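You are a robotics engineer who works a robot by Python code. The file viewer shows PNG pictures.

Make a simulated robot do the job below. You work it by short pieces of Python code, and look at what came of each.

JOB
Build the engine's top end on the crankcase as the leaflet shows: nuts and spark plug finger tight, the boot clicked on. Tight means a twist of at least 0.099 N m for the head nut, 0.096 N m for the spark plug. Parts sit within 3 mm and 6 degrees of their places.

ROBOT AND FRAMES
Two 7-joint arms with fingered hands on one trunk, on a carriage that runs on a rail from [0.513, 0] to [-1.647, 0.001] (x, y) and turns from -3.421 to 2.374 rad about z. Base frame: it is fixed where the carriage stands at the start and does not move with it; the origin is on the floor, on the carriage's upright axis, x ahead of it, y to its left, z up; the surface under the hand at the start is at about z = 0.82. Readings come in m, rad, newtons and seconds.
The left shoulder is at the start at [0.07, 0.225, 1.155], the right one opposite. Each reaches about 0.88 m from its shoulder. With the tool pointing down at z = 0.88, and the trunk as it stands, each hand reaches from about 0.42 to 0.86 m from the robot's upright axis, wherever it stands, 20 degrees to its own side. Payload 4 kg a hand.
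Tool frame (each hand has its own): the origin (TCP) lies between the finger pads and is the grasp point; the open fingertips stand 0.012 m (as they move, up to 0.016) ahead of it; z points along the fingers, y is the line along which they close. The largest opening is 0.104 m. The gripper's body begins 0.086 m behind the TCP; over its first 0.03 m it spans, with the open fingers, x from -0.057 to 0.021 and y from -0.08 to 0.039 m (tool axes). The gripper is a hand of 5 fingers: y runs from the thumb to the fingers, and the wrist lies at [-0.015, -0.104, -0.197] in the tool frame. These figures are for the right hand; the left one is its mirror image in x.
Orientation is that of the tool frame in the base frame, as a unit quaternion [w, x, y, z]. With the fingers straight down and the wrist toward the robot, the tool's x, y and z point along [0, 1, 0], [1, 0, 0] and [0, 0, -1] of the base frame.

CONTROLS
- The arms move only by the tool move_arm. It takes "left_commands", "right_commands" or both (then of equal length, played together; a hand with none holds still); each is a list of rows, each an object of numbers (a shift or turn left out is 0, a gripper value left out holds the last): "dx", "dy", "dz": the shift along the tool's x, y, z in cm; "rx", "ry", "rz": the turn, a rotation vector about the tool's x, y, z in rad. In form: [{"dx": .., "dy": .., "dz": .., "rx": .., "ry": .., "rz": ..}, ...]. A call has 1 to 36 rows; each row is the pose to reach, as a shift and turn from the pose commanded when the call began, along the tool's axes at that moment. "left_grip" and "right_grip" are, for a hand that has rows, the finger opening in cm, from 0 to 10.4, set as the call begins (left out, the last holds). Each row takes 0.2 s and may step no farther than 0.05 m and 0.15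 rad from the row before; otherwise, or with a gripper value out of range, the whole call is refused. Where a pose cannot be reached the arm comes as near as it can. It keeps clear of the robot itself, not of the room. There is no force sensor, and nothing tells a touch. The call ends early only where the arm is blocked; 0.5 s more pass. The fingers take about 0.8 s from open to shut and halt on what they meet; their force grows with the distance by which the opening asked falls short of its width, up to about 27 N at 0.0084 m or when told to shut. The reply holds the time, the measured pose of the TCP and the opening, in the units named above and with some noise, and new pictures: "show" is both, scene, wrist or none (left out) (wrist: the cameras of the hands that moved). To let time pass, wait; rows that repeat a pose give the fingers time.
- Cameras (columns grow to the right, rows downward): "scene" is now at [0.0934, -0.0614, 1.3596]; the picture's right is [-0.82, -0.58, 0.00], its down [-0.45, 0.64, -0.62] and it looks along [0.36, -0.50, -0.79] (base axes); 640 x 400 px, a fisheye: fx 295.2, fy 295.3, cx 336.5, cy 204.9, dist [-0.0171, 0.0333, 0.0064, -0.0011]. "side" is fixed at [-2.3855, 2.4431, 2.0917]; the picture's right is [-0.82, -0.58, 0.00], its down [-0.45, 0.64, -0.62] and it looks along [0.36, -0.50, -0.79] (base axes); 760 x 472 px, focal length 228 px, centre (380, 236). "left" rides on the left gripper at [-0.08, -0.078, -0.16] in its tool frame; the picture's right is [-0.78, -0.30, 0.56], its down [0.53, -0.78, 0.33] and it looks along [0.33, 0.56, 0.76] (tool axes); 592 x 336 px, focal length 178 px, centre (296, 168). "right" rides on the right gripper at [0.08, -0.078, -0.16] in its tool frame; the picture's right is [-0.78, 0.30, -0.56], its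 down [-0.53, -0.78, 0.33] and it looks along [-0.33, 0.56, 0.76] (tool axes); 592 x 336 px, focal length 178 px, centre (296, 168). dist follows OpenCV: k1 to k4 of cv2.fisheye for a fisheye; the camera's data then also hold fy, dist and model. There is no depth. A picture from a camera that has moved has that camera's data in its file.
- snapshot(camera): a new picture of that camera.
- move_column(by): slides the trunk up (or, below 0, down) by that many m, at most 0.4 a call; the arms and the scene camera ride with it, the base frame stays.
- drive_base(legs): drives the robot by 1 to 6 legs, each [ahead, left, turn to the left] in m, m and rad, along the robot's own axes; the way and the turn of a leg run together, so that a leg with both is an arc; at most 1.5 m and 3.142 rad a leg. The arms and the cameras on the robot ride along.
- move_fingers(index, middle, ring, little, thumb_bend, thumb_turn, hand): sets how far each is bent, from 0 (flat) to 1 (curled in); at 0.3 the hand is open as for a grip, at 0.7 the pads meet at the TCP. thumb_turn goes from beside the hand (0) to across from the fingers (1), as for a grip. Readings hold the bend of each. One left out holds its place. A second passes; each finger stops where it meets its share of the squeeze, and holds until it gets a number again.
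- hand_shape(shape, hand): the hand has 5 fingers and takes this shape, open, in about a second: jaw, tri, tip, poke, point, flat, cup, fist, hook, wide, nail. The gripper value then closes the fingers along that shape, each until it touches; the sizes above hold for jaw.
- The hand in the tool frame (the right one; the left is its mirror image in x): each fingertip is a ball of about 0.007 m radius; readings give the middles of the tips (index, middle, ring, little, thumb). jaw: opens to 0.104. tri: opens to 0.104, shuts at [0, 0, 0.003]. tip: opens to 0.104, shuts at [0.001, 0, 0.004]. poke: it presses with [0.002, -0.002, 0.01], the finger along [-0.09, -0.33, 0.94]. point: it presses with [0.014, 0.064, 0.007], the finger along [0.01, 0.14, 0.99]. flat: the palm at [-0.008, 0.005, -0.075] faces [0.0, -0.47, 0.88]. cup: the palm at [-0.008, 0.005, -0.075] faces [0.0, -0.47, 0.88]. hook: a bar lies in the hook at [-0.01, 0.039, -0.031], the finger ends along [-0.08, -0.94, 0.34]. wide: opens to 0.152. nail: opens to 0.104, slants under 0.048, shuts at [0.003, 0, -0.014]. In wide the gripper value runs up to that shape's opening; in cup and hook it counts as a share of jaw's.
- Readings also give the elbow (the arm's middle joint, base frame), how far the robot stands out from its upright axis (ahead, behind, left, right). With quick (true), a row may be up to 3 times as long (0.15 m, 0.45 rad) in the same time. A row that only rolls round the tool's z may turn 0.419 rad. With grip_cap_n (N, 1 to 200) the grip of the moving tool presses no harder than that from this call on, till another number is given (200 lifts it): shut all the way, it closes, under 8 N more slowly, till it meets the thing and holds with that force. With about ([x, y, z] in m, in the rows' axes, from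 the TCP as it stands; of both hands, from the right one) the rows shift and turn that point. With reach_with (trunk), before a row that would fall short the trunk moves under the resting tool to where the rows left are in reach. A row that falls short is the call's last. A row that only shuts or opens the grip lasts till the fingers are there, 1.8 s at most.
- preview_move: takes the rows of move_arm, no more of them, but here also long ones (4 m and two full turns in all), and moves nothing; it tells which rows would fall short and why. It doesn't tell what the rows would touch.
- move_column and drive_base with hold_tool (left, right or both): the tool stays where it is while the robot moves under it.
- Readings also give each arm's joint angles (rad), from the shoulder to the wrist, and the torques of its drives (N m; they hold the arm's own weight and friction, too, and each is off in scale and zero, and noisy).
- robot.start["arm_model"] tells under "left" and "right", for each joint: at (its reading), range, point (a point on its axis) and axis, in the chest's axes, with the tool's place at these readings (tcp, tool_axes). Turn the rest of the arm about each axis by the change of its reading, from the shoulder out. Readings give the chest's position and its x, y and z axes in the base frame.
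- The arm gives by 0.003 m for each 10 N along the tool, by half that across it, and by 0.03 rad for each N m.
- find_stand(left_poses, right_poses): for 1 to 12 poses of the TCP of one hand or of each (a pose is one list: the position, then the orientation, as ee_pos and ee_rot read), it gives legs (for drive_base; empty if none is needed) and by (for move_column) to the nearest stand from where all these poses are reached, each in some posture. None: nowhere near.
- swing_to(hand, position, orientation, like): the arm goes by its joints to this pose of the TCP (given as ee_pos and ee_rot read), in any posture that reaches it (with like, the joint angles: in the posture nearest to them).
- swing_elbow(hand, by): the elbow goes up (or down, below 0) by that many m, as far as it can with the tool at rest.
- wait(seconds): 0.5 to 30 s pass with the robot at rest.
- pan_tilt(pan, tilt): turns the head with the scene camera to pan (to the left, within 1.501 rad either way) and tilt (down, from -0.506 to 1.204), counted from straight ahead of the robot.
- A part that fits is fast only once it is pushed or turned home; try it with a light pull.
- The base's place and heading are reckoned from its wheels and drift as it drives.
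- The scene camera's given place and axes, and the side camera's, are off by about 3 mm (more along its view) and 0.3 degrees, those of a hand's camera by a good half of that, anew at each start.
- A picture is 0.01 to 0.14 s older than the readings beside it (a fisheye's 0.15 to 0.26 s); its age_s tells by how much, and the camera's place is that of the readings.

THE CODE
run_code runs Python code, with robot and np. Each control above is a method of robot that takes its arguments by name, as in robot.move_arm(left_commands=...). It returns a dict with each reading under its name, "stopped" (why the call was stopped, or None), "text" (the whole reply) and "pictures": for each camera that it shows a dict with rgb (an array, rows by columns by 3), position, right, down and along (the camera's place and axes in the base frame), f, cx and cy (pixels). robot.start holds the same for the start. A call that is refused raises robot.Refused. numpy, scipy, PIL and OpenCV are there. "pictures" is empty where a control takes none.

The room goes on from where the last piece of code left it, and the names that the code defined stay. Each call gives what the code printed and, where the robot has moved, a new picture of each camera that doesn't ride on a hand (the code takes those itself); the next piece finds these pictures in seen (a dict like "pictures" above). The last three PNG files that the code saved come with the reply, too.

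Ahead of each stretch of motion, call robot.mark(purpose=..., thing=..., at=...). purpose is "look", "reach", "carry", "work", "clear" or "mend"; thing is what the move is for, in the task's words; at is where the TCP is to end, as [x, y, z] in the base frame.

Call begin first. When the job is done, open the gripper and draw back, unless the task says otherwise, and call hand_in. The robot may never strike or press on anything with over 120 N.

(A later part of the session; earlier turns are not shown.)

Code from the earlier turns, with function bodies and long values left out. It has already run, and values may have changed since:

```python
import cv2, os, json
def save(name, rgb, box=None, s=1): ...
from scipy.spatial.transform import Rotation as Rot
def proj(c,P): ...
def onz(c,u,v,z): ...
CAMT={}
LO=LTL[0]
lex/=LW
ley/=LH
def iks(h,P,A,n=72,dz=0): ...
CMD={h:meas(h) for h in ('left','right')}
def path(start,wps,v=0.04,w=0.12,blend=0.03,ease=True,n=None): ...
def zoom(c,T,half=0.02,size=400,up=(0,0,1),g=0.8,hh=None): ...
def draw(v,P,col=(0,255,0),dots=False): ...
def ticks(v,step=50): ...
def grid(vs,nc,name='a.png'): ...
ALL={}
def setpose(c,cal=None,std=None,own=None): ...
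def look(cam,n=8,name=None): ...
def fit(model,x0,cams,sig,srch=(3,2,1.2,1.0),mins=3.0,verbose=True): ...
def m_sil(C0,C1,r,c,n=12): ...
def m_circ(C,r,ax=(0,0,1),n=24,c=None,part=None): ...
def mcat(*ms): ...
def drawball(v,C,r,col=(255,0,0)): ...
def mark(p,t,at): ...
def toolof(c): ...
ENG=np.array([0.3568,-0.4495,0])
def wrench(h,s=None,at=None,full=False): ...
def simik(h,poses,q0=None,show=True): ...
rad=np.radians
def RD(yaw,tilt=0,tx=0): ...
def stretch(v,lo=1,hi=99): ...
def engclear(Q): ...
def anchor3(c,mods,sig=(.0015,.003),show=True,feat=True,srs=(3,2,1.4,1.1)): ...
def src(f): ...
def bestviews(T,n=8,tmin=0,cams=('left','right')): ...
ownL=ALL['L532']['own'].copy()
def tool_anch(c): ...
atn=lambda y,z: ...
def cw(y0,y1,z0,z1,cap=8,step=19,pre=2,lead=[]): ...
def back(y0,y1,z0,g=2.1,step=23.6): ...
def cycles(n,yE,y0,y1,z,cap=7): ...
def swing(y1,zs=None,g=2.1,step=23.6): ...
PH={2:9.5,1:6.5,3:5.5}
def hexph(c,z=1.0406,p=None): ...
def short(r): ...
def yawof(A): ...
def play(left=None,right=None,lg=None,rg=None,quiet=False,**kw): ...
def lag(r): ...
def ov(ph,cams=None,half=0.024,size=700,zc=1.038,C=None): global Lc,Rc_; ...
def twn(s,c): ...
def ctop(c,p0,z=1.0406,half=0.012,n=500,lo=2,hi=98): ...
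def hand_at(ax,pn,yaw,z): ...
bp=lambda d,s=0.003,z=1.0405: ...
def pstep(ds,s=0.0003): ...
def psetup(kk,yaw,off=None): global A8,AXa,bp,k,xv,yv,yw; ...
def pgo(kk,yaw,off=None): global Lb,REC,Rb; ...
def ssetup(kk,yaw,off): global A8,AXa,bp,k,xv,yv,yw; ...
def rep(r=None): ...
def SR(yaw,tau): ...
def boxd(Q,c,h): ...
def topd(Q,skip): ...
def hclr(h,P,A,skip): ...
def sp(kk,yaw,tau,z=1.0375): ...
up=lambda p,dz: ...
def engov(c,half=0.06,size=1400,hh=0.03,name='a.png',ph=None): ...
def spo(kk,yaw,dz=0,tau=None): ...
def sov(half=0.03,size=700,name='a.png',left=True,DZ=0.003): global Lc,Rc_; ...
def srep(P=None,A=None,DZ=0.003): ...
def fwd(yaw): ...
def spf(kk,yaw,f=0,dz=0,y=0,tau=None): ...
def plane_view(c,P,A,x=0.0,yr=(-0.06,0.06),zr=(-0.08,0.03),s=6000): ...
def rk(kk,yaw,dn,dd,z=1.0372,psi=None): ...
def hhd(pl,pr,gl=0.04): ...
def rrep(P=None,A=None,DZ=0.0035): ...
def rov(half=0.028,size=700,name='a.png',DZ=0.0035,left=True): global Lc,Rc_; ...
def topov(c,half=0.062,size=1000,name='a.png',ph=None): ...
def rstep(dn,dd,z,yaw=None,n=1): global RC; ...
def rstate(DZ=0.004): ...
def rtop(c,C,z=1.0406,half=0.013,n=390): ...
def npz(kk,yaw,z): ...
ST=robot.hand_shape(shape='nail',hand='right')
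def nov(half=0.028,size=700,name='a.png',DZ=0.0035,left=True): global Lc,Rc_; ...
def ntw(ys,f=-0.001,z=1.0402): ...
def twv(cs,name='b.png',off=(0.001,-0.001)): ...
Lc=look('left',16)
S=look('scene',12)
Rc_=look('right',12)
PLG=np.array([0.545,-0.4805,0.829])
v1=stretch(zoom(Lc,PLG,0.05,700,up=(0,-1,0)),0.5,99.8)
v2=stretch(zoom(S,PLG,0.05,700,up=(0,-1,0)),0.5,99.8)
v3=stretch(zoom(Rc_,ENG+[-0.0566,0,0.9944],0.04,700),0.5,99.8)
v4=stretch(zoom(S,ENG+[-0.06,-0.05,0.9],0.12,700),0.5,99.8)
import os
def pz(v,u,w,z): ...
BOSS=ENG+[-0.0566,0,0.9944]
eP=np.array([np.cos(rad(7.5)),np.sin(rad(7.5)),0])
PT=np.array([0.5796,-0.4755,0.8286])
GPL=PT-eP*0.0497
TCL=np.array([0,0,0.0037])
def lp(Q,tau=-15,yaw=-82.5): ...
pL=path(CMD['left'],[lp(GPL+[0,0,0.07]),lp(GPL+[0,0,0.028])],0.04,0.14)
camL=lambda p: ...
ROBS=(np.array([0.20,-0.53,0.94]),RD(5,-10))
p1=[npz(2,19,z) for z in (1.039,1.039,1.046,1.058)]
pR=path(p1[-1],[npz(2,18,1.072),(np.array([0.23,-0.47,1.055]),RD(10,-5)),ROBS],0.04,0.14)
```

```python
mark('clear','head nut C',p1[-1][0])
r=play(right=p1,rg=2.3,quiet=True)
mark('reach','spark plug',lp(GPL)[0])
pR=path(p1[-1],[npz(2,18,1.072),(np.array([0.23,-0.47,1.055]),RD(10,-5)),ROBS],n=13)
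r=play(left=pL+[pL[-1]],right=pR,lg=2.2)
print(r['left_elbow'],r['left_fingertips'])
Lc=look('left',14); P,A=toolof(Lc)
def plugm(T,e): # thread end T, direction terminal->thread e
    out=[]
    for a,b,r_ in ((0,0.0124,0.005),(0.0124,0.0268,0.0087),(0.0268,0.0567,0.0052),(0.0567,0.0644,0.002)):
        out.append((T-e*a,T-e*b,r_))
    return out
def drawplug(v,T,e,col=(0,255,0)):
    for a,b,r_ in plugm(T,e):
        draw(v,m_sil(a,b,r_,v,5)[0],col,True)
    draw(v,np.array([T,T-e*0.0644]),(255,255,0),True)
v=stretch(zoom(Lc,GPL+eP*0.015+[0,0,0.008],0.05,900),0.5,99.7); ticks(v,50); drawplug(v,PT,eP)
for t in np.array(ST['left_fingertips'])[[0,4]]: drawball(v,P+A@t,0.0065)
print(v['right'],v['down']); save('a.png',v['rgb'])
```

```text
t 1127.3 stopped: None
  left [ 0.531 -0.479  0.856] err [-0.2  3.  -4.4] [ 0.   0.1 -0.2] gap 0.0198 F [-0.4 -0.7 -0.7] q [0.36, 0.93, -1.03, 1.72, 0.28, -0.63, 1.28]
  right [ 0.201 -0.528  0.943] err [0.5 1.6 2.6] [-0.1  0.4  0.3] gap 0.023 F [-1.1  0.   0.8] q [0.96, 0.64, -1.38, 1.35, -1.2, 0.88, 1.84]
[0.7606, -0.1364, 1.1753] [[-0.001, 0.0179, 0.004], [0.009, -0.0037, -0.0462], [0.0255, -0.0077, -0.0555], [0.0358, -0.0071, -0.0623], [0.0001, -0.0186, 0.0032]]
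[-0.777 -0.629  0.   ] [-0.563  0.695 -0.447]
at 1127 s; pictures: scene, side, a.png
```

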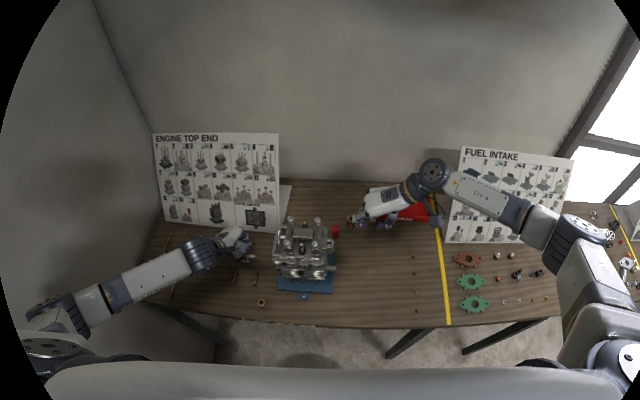

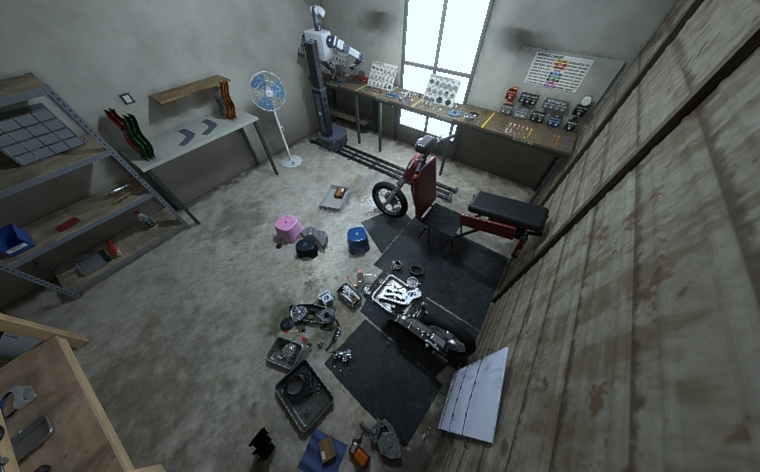

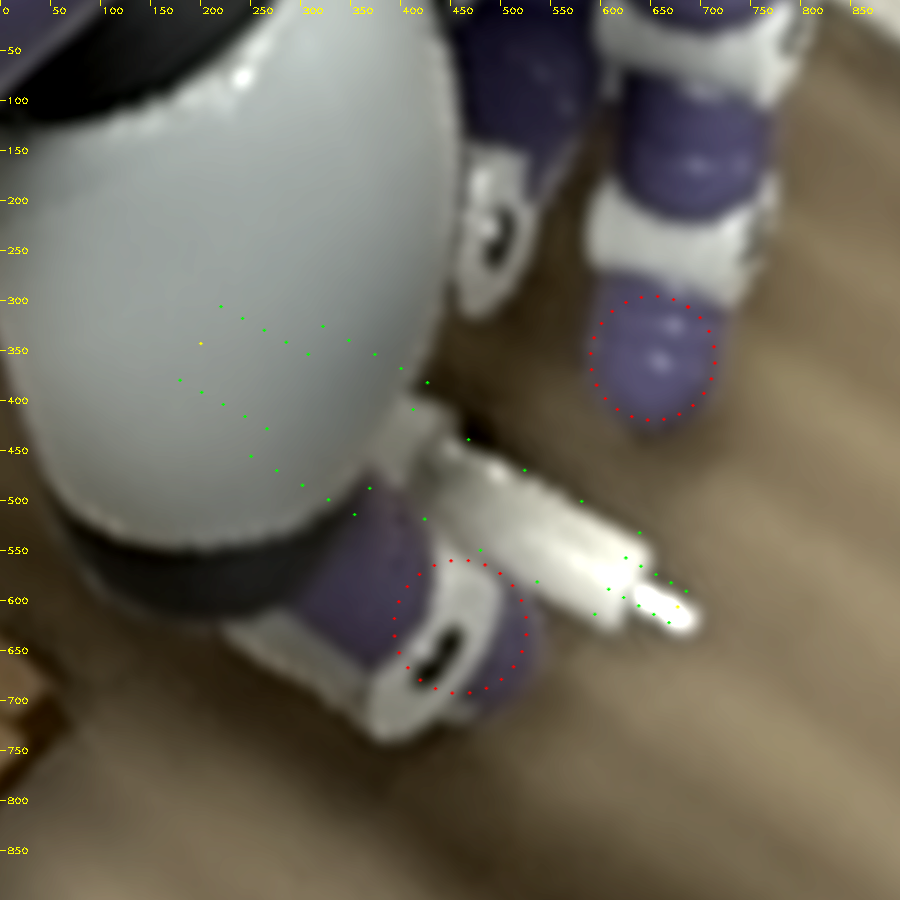

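```python
mods=[m_sil(a,b,r_,Lc,10) for a,b,r_ in plugm(PT,eP)[2:3]]
anchor3(Lc,mods)
Pa,Aa=tool_anch(Lc); print(((Pa-P)*1000).round(1),((P-CMD['left'][0])*1000).round(1))
v=stretch(zoom(Lc,GPL+eP*0.015+[0,0,0.008],0.05,700),0.5,99.7); ticks(v,50); drawplug(v,PT,eP)
save('a.png',np.concatenate([v['rgb'],cv2.resize(np.asarray(Lc['rgb']).astype(np.uint8),(1233,700))],1))
```

```text
anchor L1105 32 18 [ 1.  -0.1 -1.4 -2.8 -5.2  3.6]
[0.6 2.7 1.8] [-0.9  4.  -4.6]
at 1127 s; pictures: a.png
```

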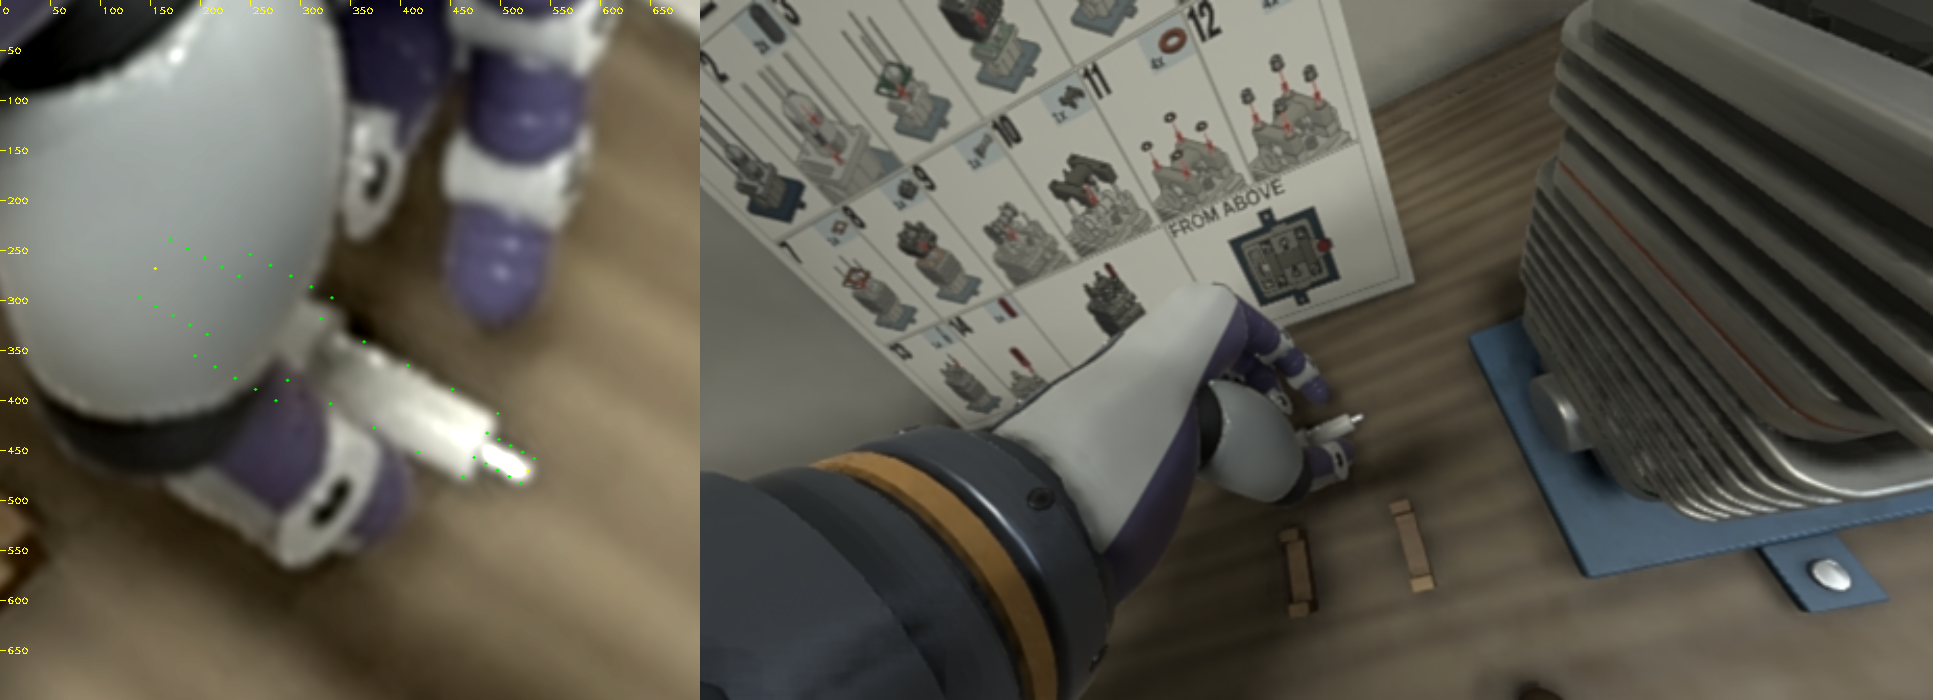

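```python
v=stretch(zoom(Lc,GPL+[0,0,0.012],0.035,800),0.5,99.7); ticks(v,50); drawplug(v,PT,eP)
for t in np.array(ST['left_fingertips'])[[0,4]]: drawball(v,Pa+Aa@t,0.0065)
save('a.png',v['rgb']); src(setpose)
Bm=Pa+Aa@np.array(ST['left_fingertips'])[[0,4]].mean(0); print(((Bm-GPL)*1000).round(1), ((Pa-CMD['left'][0])*1000).round(1), np.degrees(Rot.from_matrix(Aa@CMD['left'][1].T).as_rotvec()).round(2))
```

```text
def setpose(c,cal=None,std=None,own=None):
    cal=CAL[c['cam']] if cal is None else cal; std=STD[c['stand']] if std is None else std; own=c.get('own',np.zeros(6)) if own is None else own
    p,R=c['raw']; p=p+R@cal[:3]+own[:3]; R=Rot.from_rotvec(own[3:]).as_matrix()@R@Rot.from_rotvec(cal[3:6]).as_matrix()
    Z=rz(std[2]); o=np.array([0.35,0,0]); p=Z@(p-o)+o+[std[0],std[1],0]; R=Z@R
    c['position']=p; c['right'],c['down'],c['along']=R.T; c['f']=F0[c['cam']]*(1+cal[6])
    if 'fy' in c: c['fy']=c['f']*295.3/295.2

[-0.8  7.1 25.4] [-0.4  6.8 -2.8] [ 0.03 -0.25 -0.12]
at 1127 s; pictures: a.png
```

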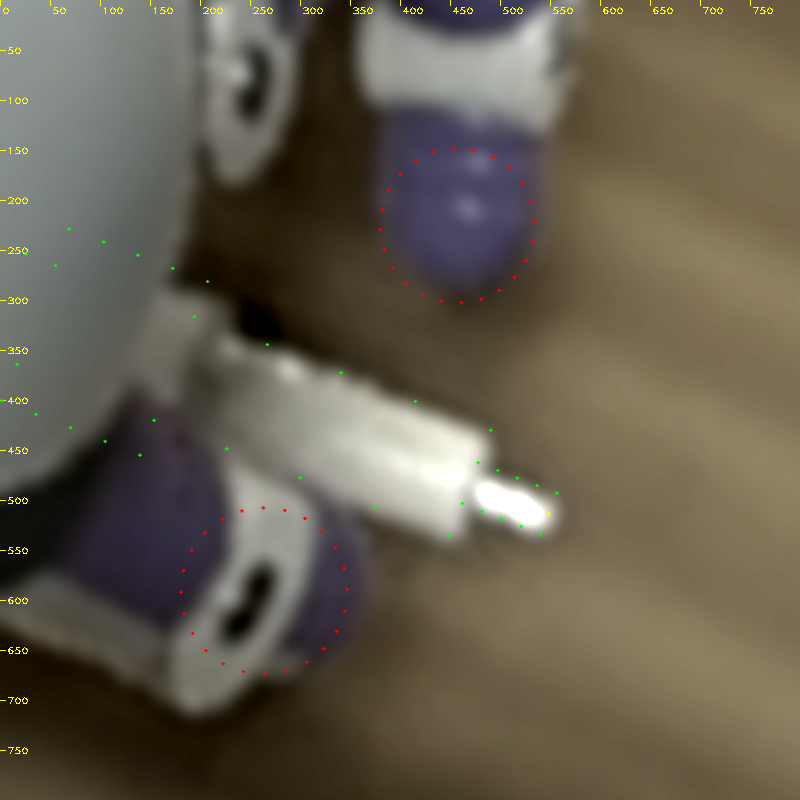

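```python
LOF=np.array([0.0006,-0.007,0.0027])
def lq(Q,tau=-15,yaw=-82.5): P,A=lp(Q,tau,yaw); return P+LOF,A
r=play(left=[lq(GPL+[0,0,dz]) for dz in (0.017,0.007,0.001,0.001)])
def lanch(mods=None,show=True):
    global Lc,Pa,Aa
    Lc=look('left',12); anchor3(Lc,mods or [m_sil(a,b,r_,Lc,10) for a,b,r_ in plugm(PT,eP)[2:3]],show=show); Pa,Aa=tool_anch(Lc)
    return Pa+np.array(ST['left_fingertips'])[[0,4]]@Aa.T
Bs=lanch(); print(((Bs-GPL)*1000).round(1),((Pa-CMD['left'][0])*1000).round(1))
v=stretch(zoom(Lc,GPL+[0,0,0.004],0.035,800),0.5,99.7); ticks(v,50); drawplug(v,PT,eP)
for b in Bs: drawball(v,b,0.0065)
save('a.png',v['rgb'])
```

```text
t 1128.3 stopped: None
  left [ 0.529 -0.488  0.835] err [-3.1  0.9 -1.2] [ 0.   0.1 -0.2] gap 0.0198 F [0.3 0.5 0.7] q [0.36, 0.87, -1.04, 1.62, 0.27, -0.59, 1.26]
  anchor L1106 24 14 [-0.1  0.2 -1.3 -3.2 -6.4  5. ]
[[ -1.4 -20.2   1.9]
 [ -4.9  16.1   2.3]] [-3.3  4.7 -1.8]
at 1128 s; pictures: scene, side, a.png
```

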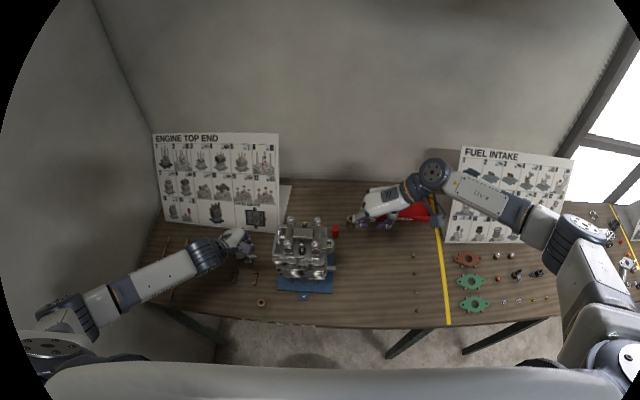

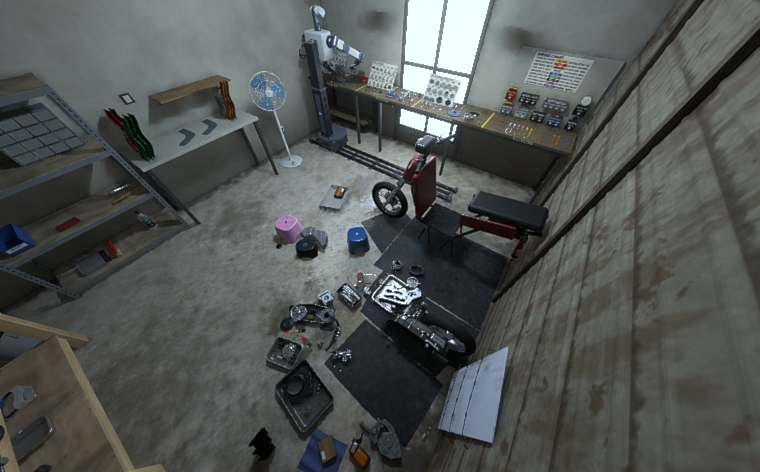

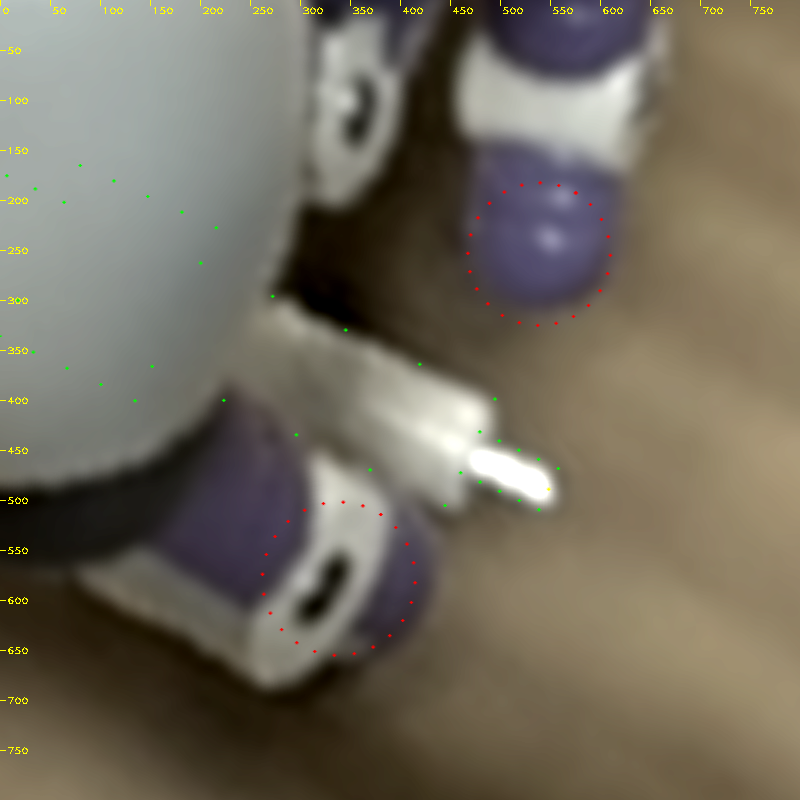

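```python
LOF=LOF+[0.003,0.0018,-0.001]
r=play(left=[lq(GPL)]*2,quiet=True)
Bs=lanch(show=False); print(((Bs-GPL)*1000).round(1),wrench('left').round(1))
r=play(left=[lq(GPL)],lg=0,grip_cap_n=2.5)
Bs=lanch(); print(((Bs-GPL)*1000).round(1),ST['left_fingertips'])
v=stretch(zoom(Lc,GPL+[0,0,0.004],0.035,800),0.5,99.7); ticks(v,50); drawplug(v,PT,eP)
for b in Bs: drawball(v,b,0.0065)
save('a.png',v['rgb'])
```

```text
[[  1.3 -18.8   1.1]
 [ -2.3  17.6   1.5]] [ 0.5  0.  -2.4]
t 1129.5 stopped: None
  left [ 0.531 -0.485  0.833] err [-3.4  2.2 -0.7] [ 0.2  0.1 -0.1] gap 0.0001 F [ 0.8 -0.5 -3.2] q [0.35, 0.88, -1.04, 1.63, 0.28, -0.58, 1.26]
  anchor L1108 24 13 [-0.2  2.8 -0.5 -1.6 -4.8  0.3]
[[ 0.2 -6.5  1.1]
 [-2.7 15.5  1.7]] [[-0.0007, 0.0089, 0.0054], [0.009, -0.0037, -0.0462], [0.0255, -0.0077, -0.0555], [0.0358, -0.0071, -0.0623], [-0.0009, -0.0132, 0.0049]]
at 1130 s; pictures: scene, side, a.png
```

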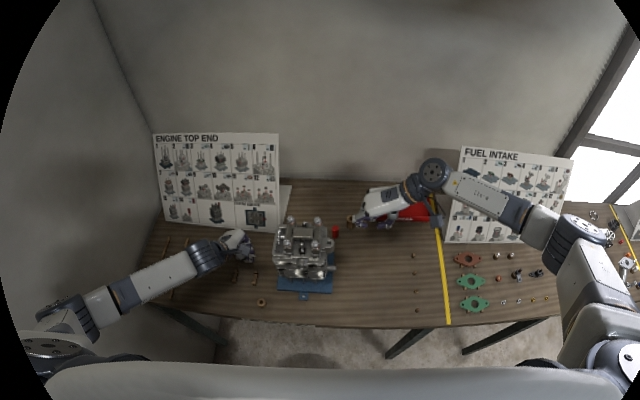

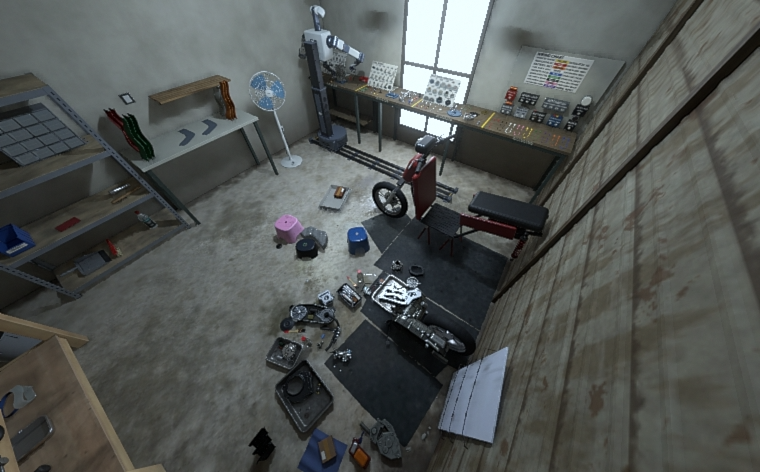

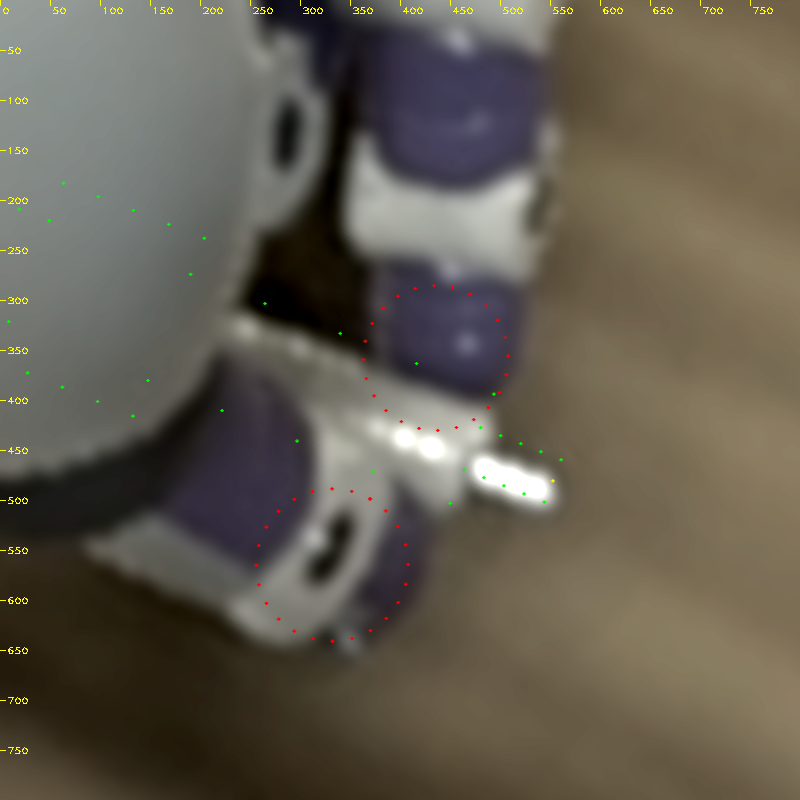

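```python
LG=0.0507; G0=GPL+[-0.001,0.003,0]
def arc(a,tau): 
    a=rad(a); return lq(G0+eP*LG*(1-np.cos(a))+[0,0,max(LG*np.sin(a)-0.008*(1-np.cos(a))-0.002*np.sin(a),0)],tau)
mark('carry','spark plug',arc(90,0)[0])
r=play(left=[arc(a,-15) for a in (4,11,20,30,38)])
Lc=look('left',12); S=look('scene',10); P,A=toolof(Lc); print(ST['left_fingertips'])
v=stretch(zoom(Lc,P+[0.015,0,-0.01],0.05,700),0.5,99.7); ticks(v,50)
v2=stretch(zoom(S,P+[0.015,0,-0.01],0.06,700),0.5,99.7); ticks(v2,50)
grid([v,v2],2,'a.png')
```

```text
t 1131.1 stopped: None
  left [ 0.542 -0.482  0.861] err [-2.5  0.2 -1.2] [ 0.   0.1 -0.2] gap 0.0001 F [0.3 0.1 0.6] q [0.38, 0.95, -1.05, 1.72, 0.31, -0.61, 1.27]
[[-0.0003, 0.008, 0.0056], [0.0085, -0.0037, -0.0521], [0.0244, -0.0071, -0.0597], [0.0359, -0.0071, -0.0658], [0.0003, -0.0123, 0.0037]]
at 1131 s; pictures: scene, side, a.png
```

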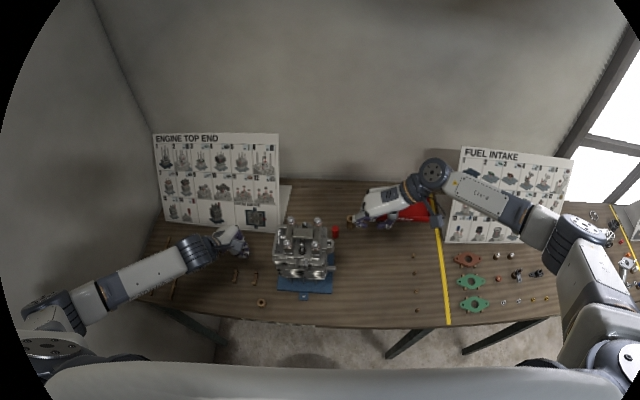

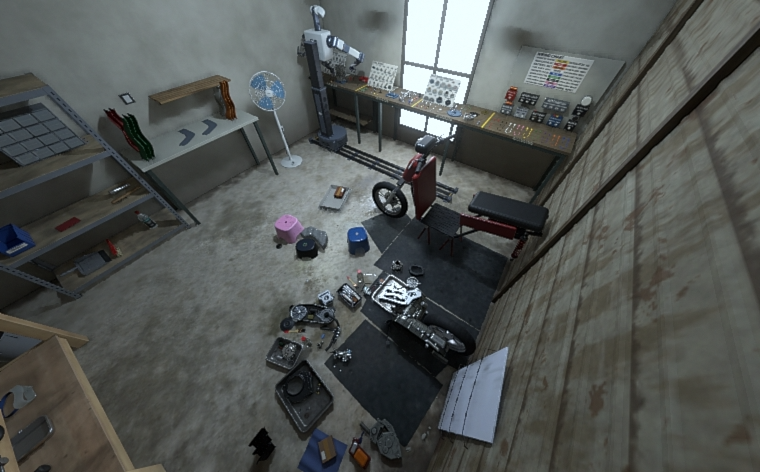

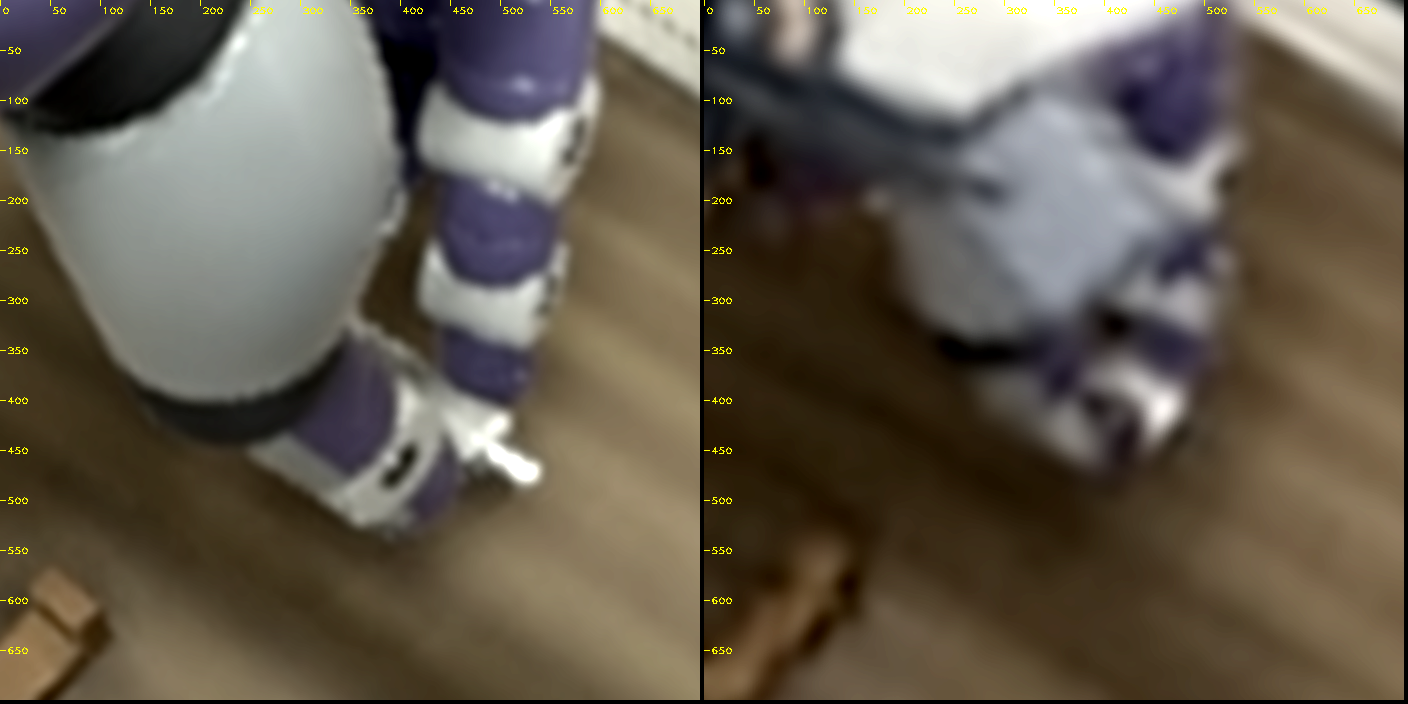

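```python
r=play(left=[arc(38,-15)]*4,grip_cap_n=1.2)
def lview(half=0.045,off=(0.012,0,-0.012)):
    global Lc,S
    Lc=look('left',12); S=look('scene',10); P,A=toolof(Lc); print(ST['t'],(np.array(ST['left_fingertips'])[[0,4]]*1000).round(1).tolist(),ST['left_finger_gap'],wrench('left').round(1))
    v=stretch(zoom(Lc,P+off,half,700),0.5,99.7); ticks(v,50)
    v2=stretch(zoom(S,P+off,0.06,700),0.5,99.7); ticks(v2,50)
    grid([v,v2],2,'a.png'); return v,v2
lview();
```

```text
t 1132.3 stopped: None
  left [ 0.543 -0.481  0.86 ] err [-1.9  1.8 -1.8] [ 0.   0.1 -0.2] gap 0.0001 F [-0.3 -0.2 -0.1] q [0.38, 0.96, -1.05, 1.72, 0.31, -0.61, 1.27]
1132.3 [[-1.0, 6.7, 5.2], [-0.3, -12.1, 5.0]] 0.0001 [-0.3 -0.2 -0.1]
at 1132 s; pictures: scene, side, a.png
```

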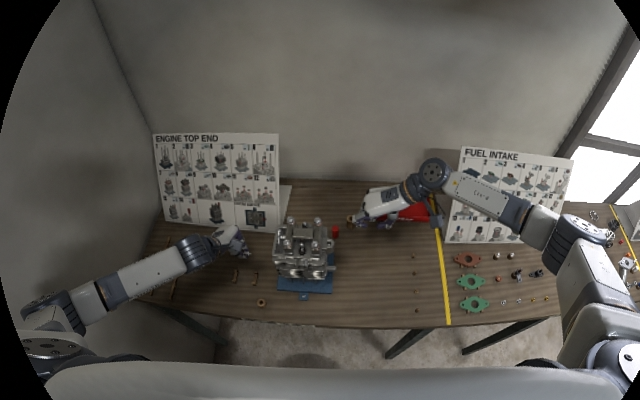

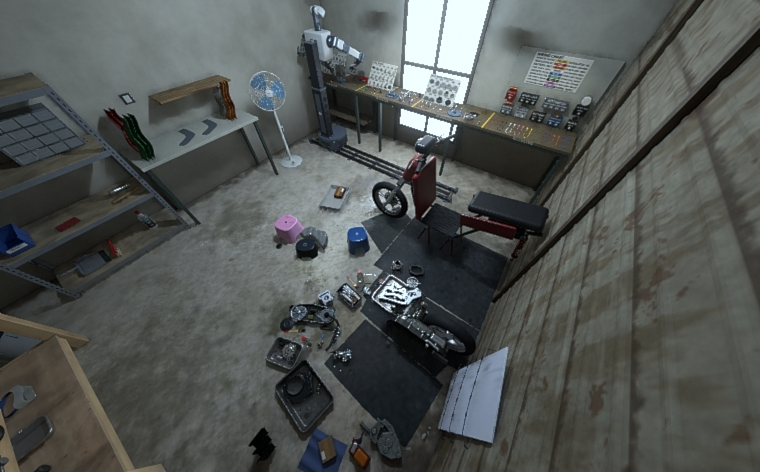

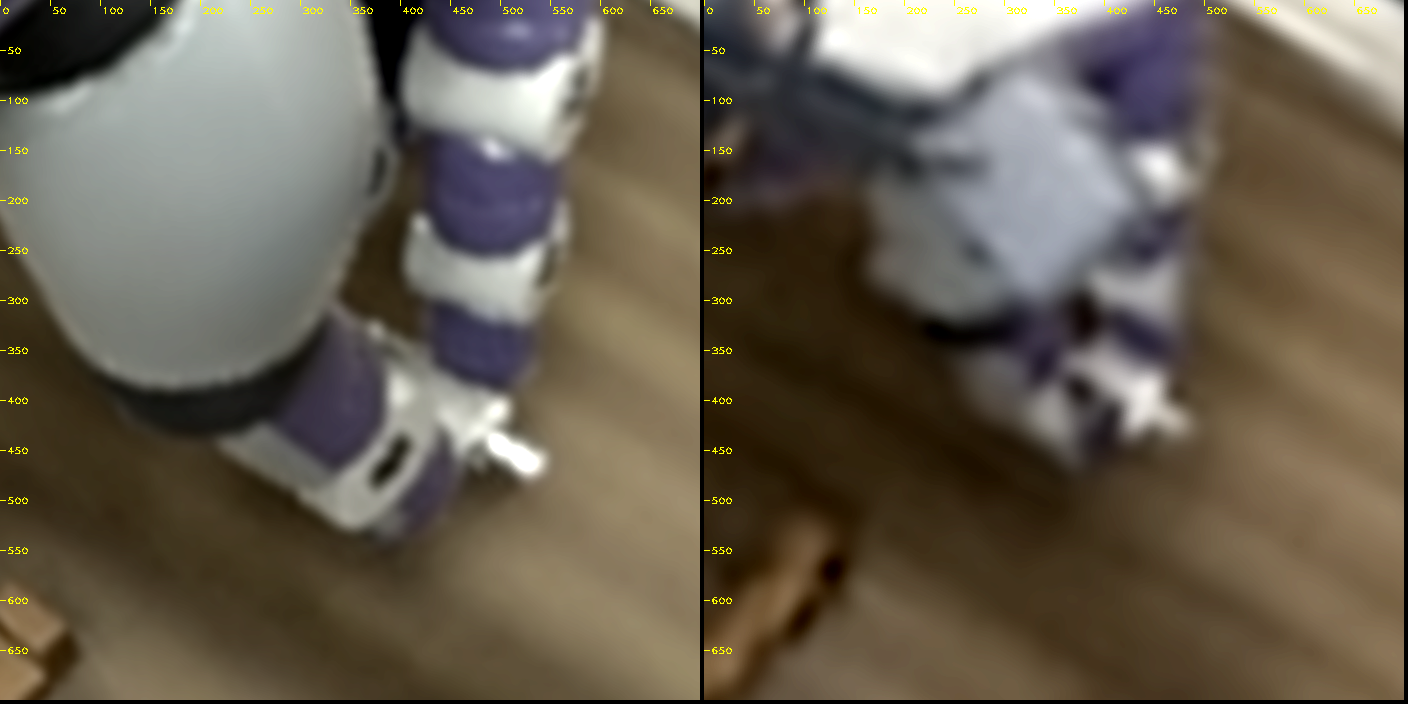

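```python
cs=[c for c in ALL.values() if c.get('cam')=='left' and 'st' in c and c['st']['t']>1128.5]; print([(c['name'],c['st']['t'],c['st']['left_finger_gap'],c['st']['left_bend']) for c in cs])
def toolcam(c):
    d=dict(c); d['position']=CAMT[c['cam']][0].copy(); d['right'],d['down'],d['along']=CAMT[c['cam']][1].T; return d
vs=[]
for c in cs[-3:]:
    v=stretch(zoom(toolcam(c),[0.004,-0.002,0.004],0.024,520,up=(0,0,-1)),0.5,99.7); ticks(v,50); vs.append(v)
    for t in np.array(c['st']['left_fingertips'])[[0,4]]: drawball(v,t,0.007)
    m=np.array(c['st']['left_fingertips'])[[0,4]].mean(0); e_=np.array([np.cos(rad(15)),0,-np.sin(rad(15))]); drawplug(v,m+e_*LG,e_)
grid(vs,3,'a.png'); print(ST['text'][:1500])
```

```text
[('L1107', 1128.8, 0.0199, [0.61, 0.93, 0.95, 0.96, 0.62, 1.0]), ('L1108', 1129.5, 0.0001, [0.65, 0.93, 0.95, 0.96, 0.69, 1.0]), ('L1109', 1131.1, 0.0001, [0.64, 0.96, 0.98, 0.99, 0.7, 1.0]), ('L1111', 1132.3, 0.0001, [0.65, 0.95, 0.97, 0.98, 0.7, 1.0])]
t: 1132.3
left_ee_pos: [0.5426, -0.4809, 0.8604]
left_ee_rot: [0.008, 0.989, 0.063, -0.131]
left_finger_gap: 0.0001
left_shape: tip
left_bend: [0.65, 0.95, 0.97, 0.98, 0.7, 1.0]
left_fingertips: [[-0.001, 0.0067, 0.0052], [0.0081, -0.0039, -0.0504], [0.0249, -0.0067, -0.0582], [0.0356, -0.0073, -0.0638], [-0.0003, -0.0121, 0.005]]
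left_joint angles: [0.377, 0.955, -1.049, 1.716, 0.314, -0.611, 1.271]
left_joint torques: [8.96, 8.08, 7.23, 3.92, -0.27, 0.77, -0.06]
left_elbow: [0.7696, -0.1405, 1.1868]
right_ee_pos: [0.2005, -0.5286, 0.9426]
right_ee_rot: [0.062, 0.671, 0.736, 0.056]
right_finger_gap: 0.023
right_shape: nail
right_bend: [0.71, 0.93, 0.95, 0.96, 0.5, 1.0]
right_fingertips: [[0.0024, 0.0193, -0.0136], [-0.0092, -0.0038, -0.0465], [-0.0249, -0.0071, -0.056], [-0.0351, -0.0085, -0.0617], [0.0016, -0.0183, -0.0153]]
right_joint angles: [0.956, 0.641, -1.379, 1.351, -1.203, 0.885, 1.834]
right_joint torques: [15.23, 3.41, 7.26, 4.19, 0.69, -0.21, 0.14]
right_elbow: [-0.1315, -0.3183, 1.2136]
left joints allow a turn about the tool's z of: [0.524, -2.618]
trunk travel left (down, up): [-0.872, 0.068]
robot x, y, heading: [0.2697, -0.0009, -1.528]
stands out: [0.597, 0.228, 0.57, 2.14]
chest position: [0.269, -0.0, 1.375]
chest axes: [[0.0378, -0.9993, -0.0001], [0.9993, 0.0378, 0.0], [0.0, -0.0001, 1.0]]
head pan, tilt: [0.002, 0.93]
at 1132 s; pictures: a.png
```

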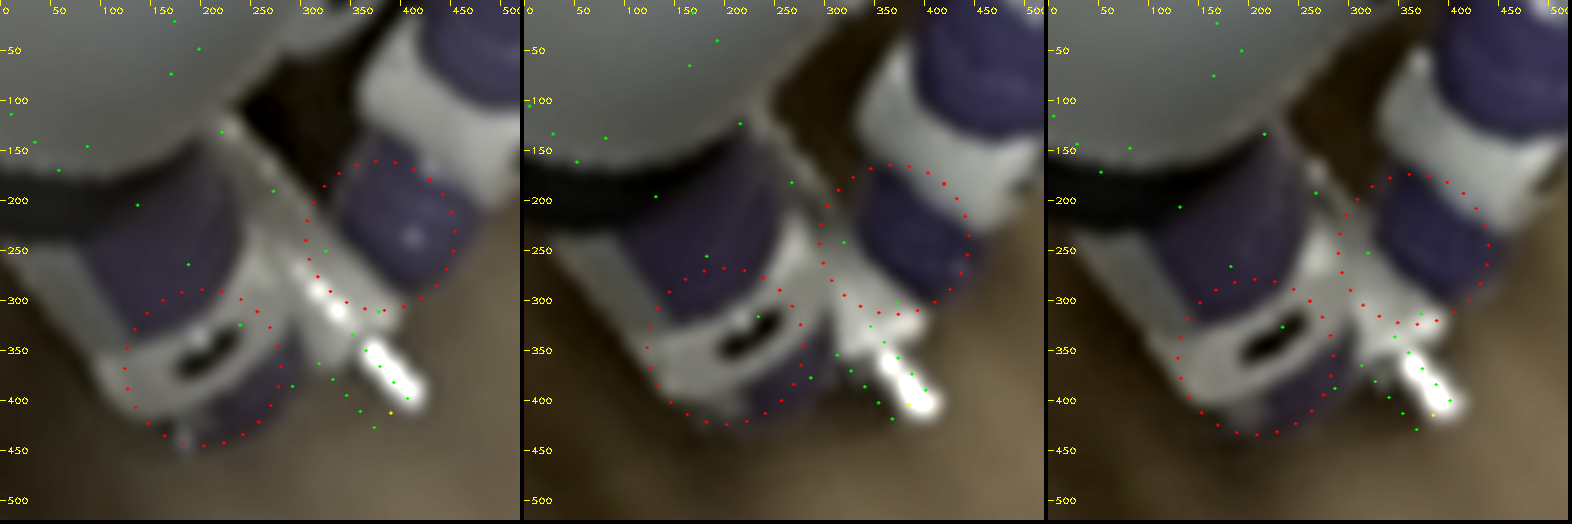

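```python
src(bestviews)
RG=np.array([0.479,-0.339,0.833])
cand=[]
for n_,c in ALL.items():
    if 'position' not in c or c.get('cam')=='side': continue
    d=RG-c['position']; dist=np.linalg.norm(d)
    if d@c['along']/dist<0.55: continue
    uv=proj(c,RG[None])[0]; H,W=np.asarray(c['rgb']).shape[:2]
    if 15<uv[0]<W-15 and 15<uv[1]<H-15: cand.append((dist/c['f'],n_,round(c.get('st',{}).get('t',-1),1),round(np.degrees(np.arcsin(-d[2]/dist)))))
cand.sort(); sel=[]
for c_ in cand:
    if all(np.linalg.norm(ALL[c_[1]]['position']-ALL[s[1]]['position'])>0.04 for s in sel): sel.append(c_)
    if len(sel)==12: break
print(sel)
grid([stretch(zoom(ALL[s[1]],RG,0.03,360),0.5,99.5) for s in sel],4,'a.png')
```

```text
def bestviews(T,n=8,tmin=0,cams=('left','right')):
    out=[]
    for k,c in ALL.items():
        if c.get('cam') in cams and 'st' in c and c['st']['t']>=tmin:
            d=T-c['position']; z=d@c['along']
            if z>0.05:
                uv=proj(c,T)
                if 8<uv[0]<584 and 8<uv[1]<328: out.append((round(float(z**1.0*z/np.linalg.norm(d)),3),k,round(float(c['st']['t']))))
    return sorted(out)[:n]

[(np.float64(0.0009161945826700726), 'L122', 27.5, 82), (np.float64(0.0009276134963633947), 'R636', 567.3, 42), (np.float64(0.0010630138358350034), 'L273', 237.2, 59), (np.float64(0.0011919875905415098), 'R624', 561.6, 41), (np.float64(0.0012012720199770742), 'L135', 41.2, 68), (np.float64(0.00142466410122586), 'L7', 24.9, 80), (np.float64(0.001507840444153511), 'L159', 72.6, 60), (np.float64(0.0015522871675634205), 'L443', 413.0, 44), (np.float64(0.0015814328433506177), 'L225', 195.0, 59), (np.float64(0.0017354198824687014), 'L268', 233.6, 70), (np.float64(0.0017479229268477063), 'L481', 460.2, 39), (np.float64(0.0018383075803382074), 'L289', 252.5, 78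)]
at 1132 s; pictures: a.png
```

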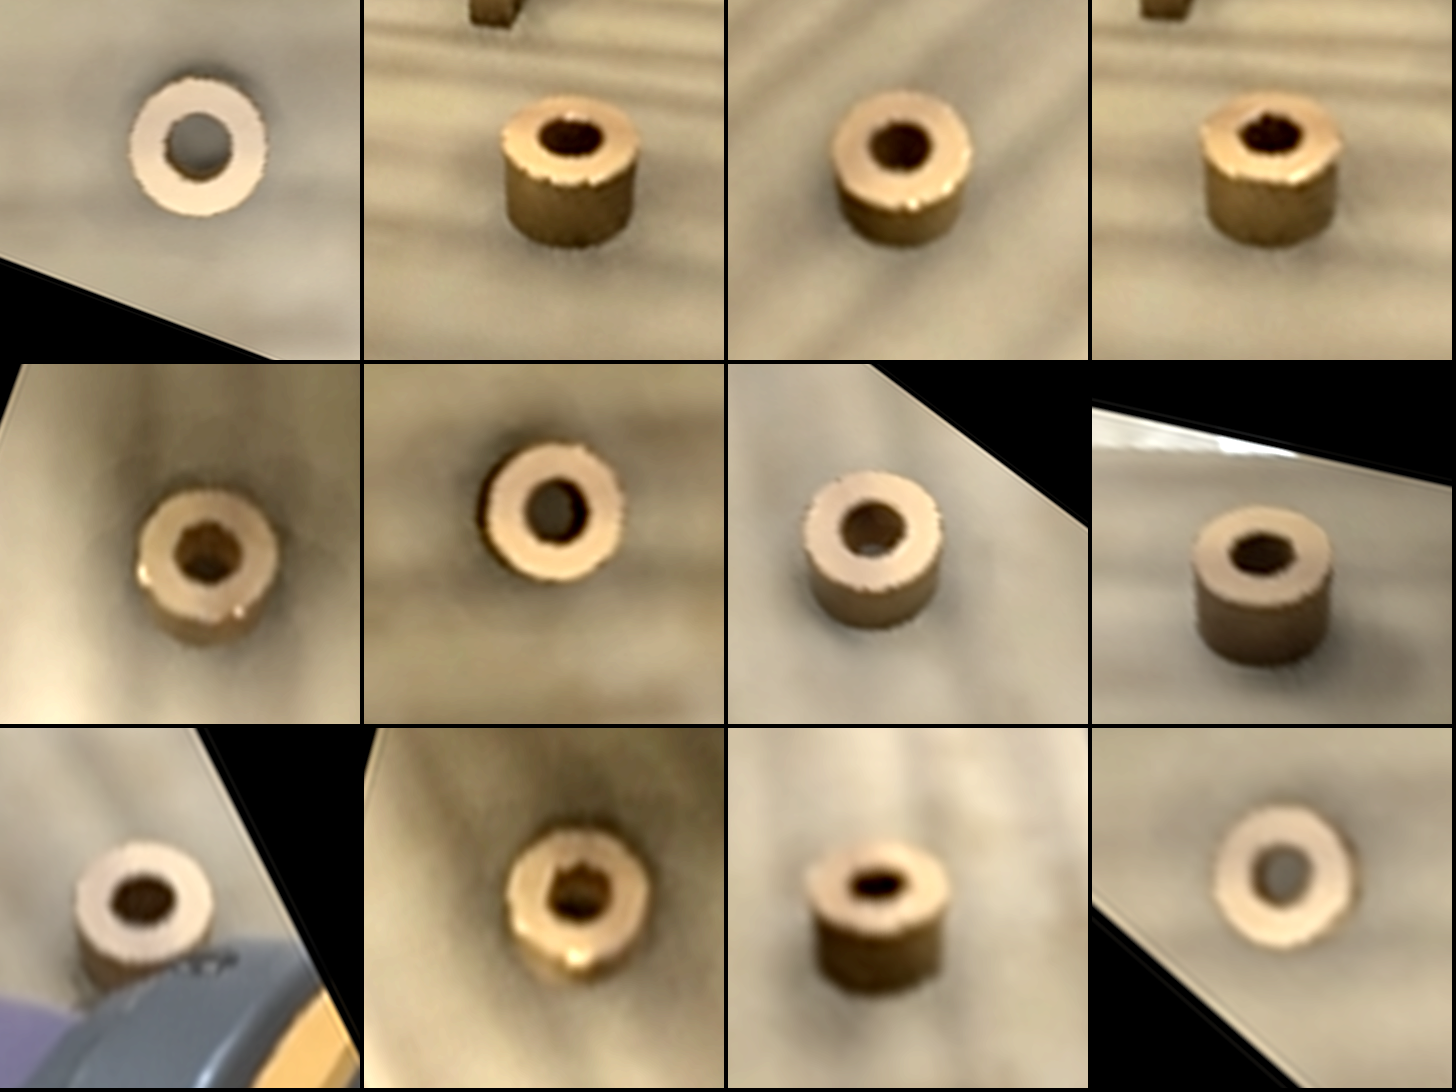

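```python
print([(n_,c.get('st',{}).get('t')) for n_,c in list(ALL.items())[:30]])
sc=[c for c in ALL.values() if c.get('cam')=='scene' and c.get('st',{}).get('t',0)<60]
vs=[]
for c in (sc[0],sc[1],sc[-1]):
    v=stretch(zoom(c,[0.45,-0.47,0.83],0.3,900,up=(0,-1,0),hh=0.17),0.5,99.7); vs.append(v); print(c['name'],c.get('st',{}).get('t'))
grid(vs,1,'a.png')
```

```text
[('L0', None), ('R0', None), ('S0', None), ('L1', None), ('R1', None), ('S1', None), ('L2', 11.0), ('R2', 11.0), ('S2', 11.0), ('L3', 16.1), ('L4', 17.3), ('L5', 18.7), ('R3', 18.7), ('S3', 18.7), ('L6', 20.6), ('R4', 20.6), ('S4', 20.6), ('L7', 24.9), ('R5', 24.9), ('S5', 24.9), ('L120', 26.7), ('R121', 26.7), ('L122', 27.5), ('L123', 32.0), ('R124', 32.0), ('L125', 32.0), ('R126', 32.0), ('S127', 32.0), ('L128', 32.9), ('R129', 32.9)]
S0 None
S1 None
S149 54.9
at 1132 s; pictures: a.png
```

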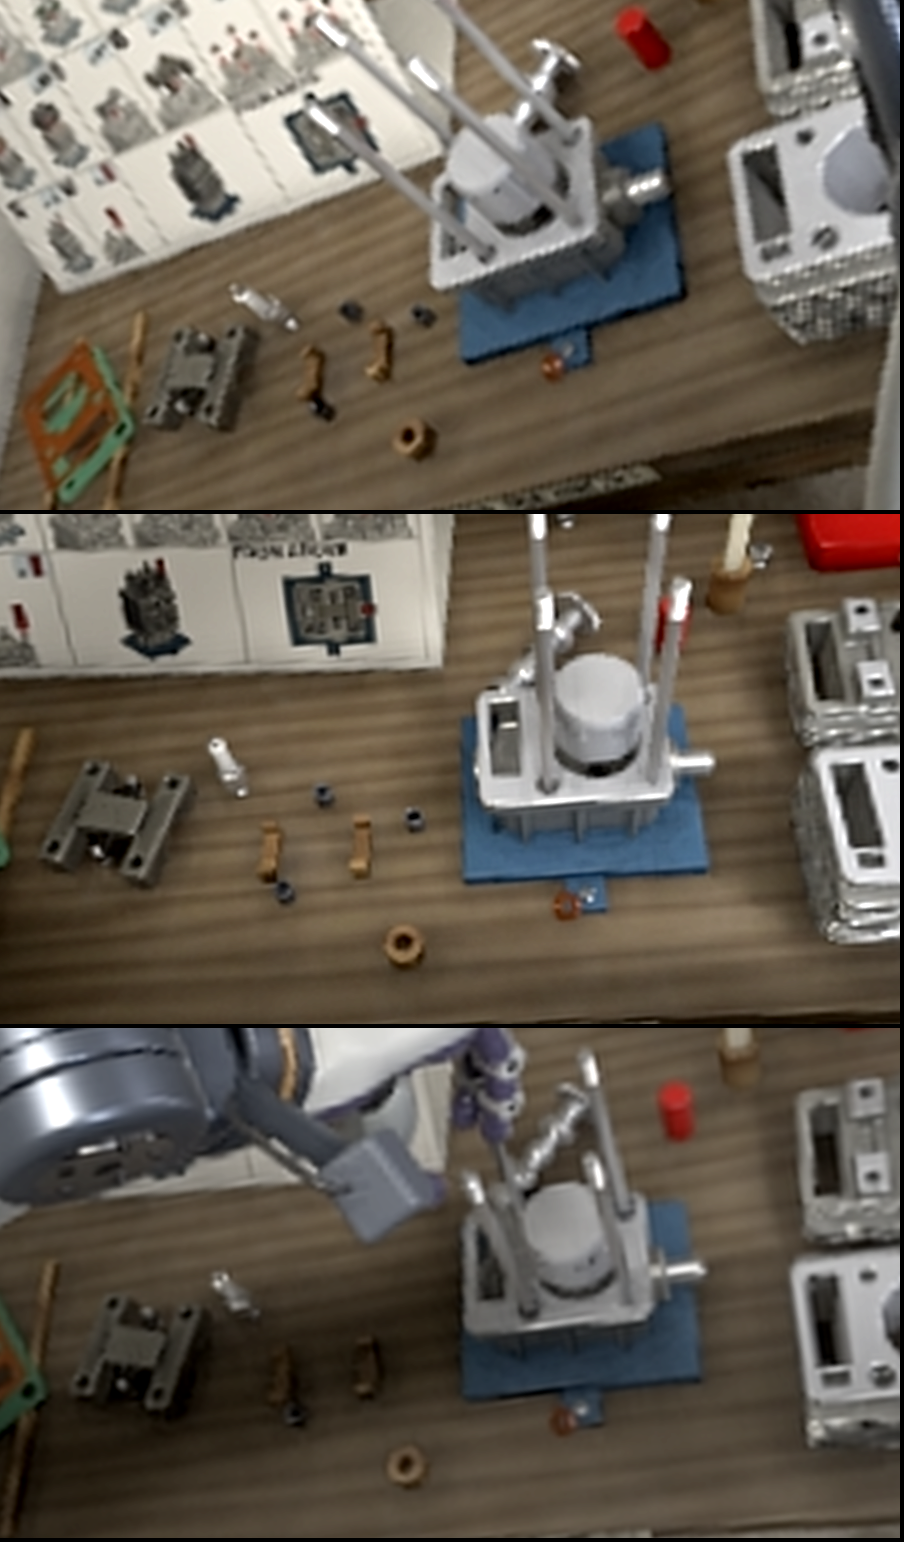

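```python
cs=[ALL[n_] for n_ in ('L122','L273','L135','L443','R636','R624')]
for c in cs:
    try: anchor3(c,[m_circ(np.array([0.479,-0.339,0.8346]),0.0112)],show=True) if False else None
    except Exception as e: print(e)
def ringm(x,c): return mcat(m_circ(np.array([x[0],x[1],x[2]]),x[3],n=30),m_circ(np.array([x[0],x[1],x[2]]),x[4],n=18))
for c in cs+[[c for c in ALL.values() if c.get('cam')=='left' and c.get('st',{}).get('t')==1122.4][-1],S]:
    x=fit(ringm,[0.479,-0.341,0.8346,0.0112,0.0056],[c],[0.006,0.006,0.00005,0.0005,0.0005],srch=(6,4,2,1.2),verbose=False); print(c['name'],c['stand'],'own' in c,(x*1000).round(1))
```

```text
L122 2 False [ 479.  -340.3  834.6   10.5    6.2]
L273 2 False [ 475.9 -343.5  834.6   11.5    5.2]
L135 2 False [ 476.9 -343.7  834.6   11.3    5.6]
L443 2 False [ 477.7 -343.2  834.6   11.4    5.3]
R636 2 False [ 479.6 -343.8  834.6   10.9    5.9]
R624 2 False [ 478.  -343.7  834.6   10.3    6.9]
L1102 2 True [ 477.9 -344.6  834.6   11.2    5.1]
S1112 2 False [ 477.2 -345.7  834.6   11.     5.1]
at 1132 s; pictures: none, as the robot has not moved
```

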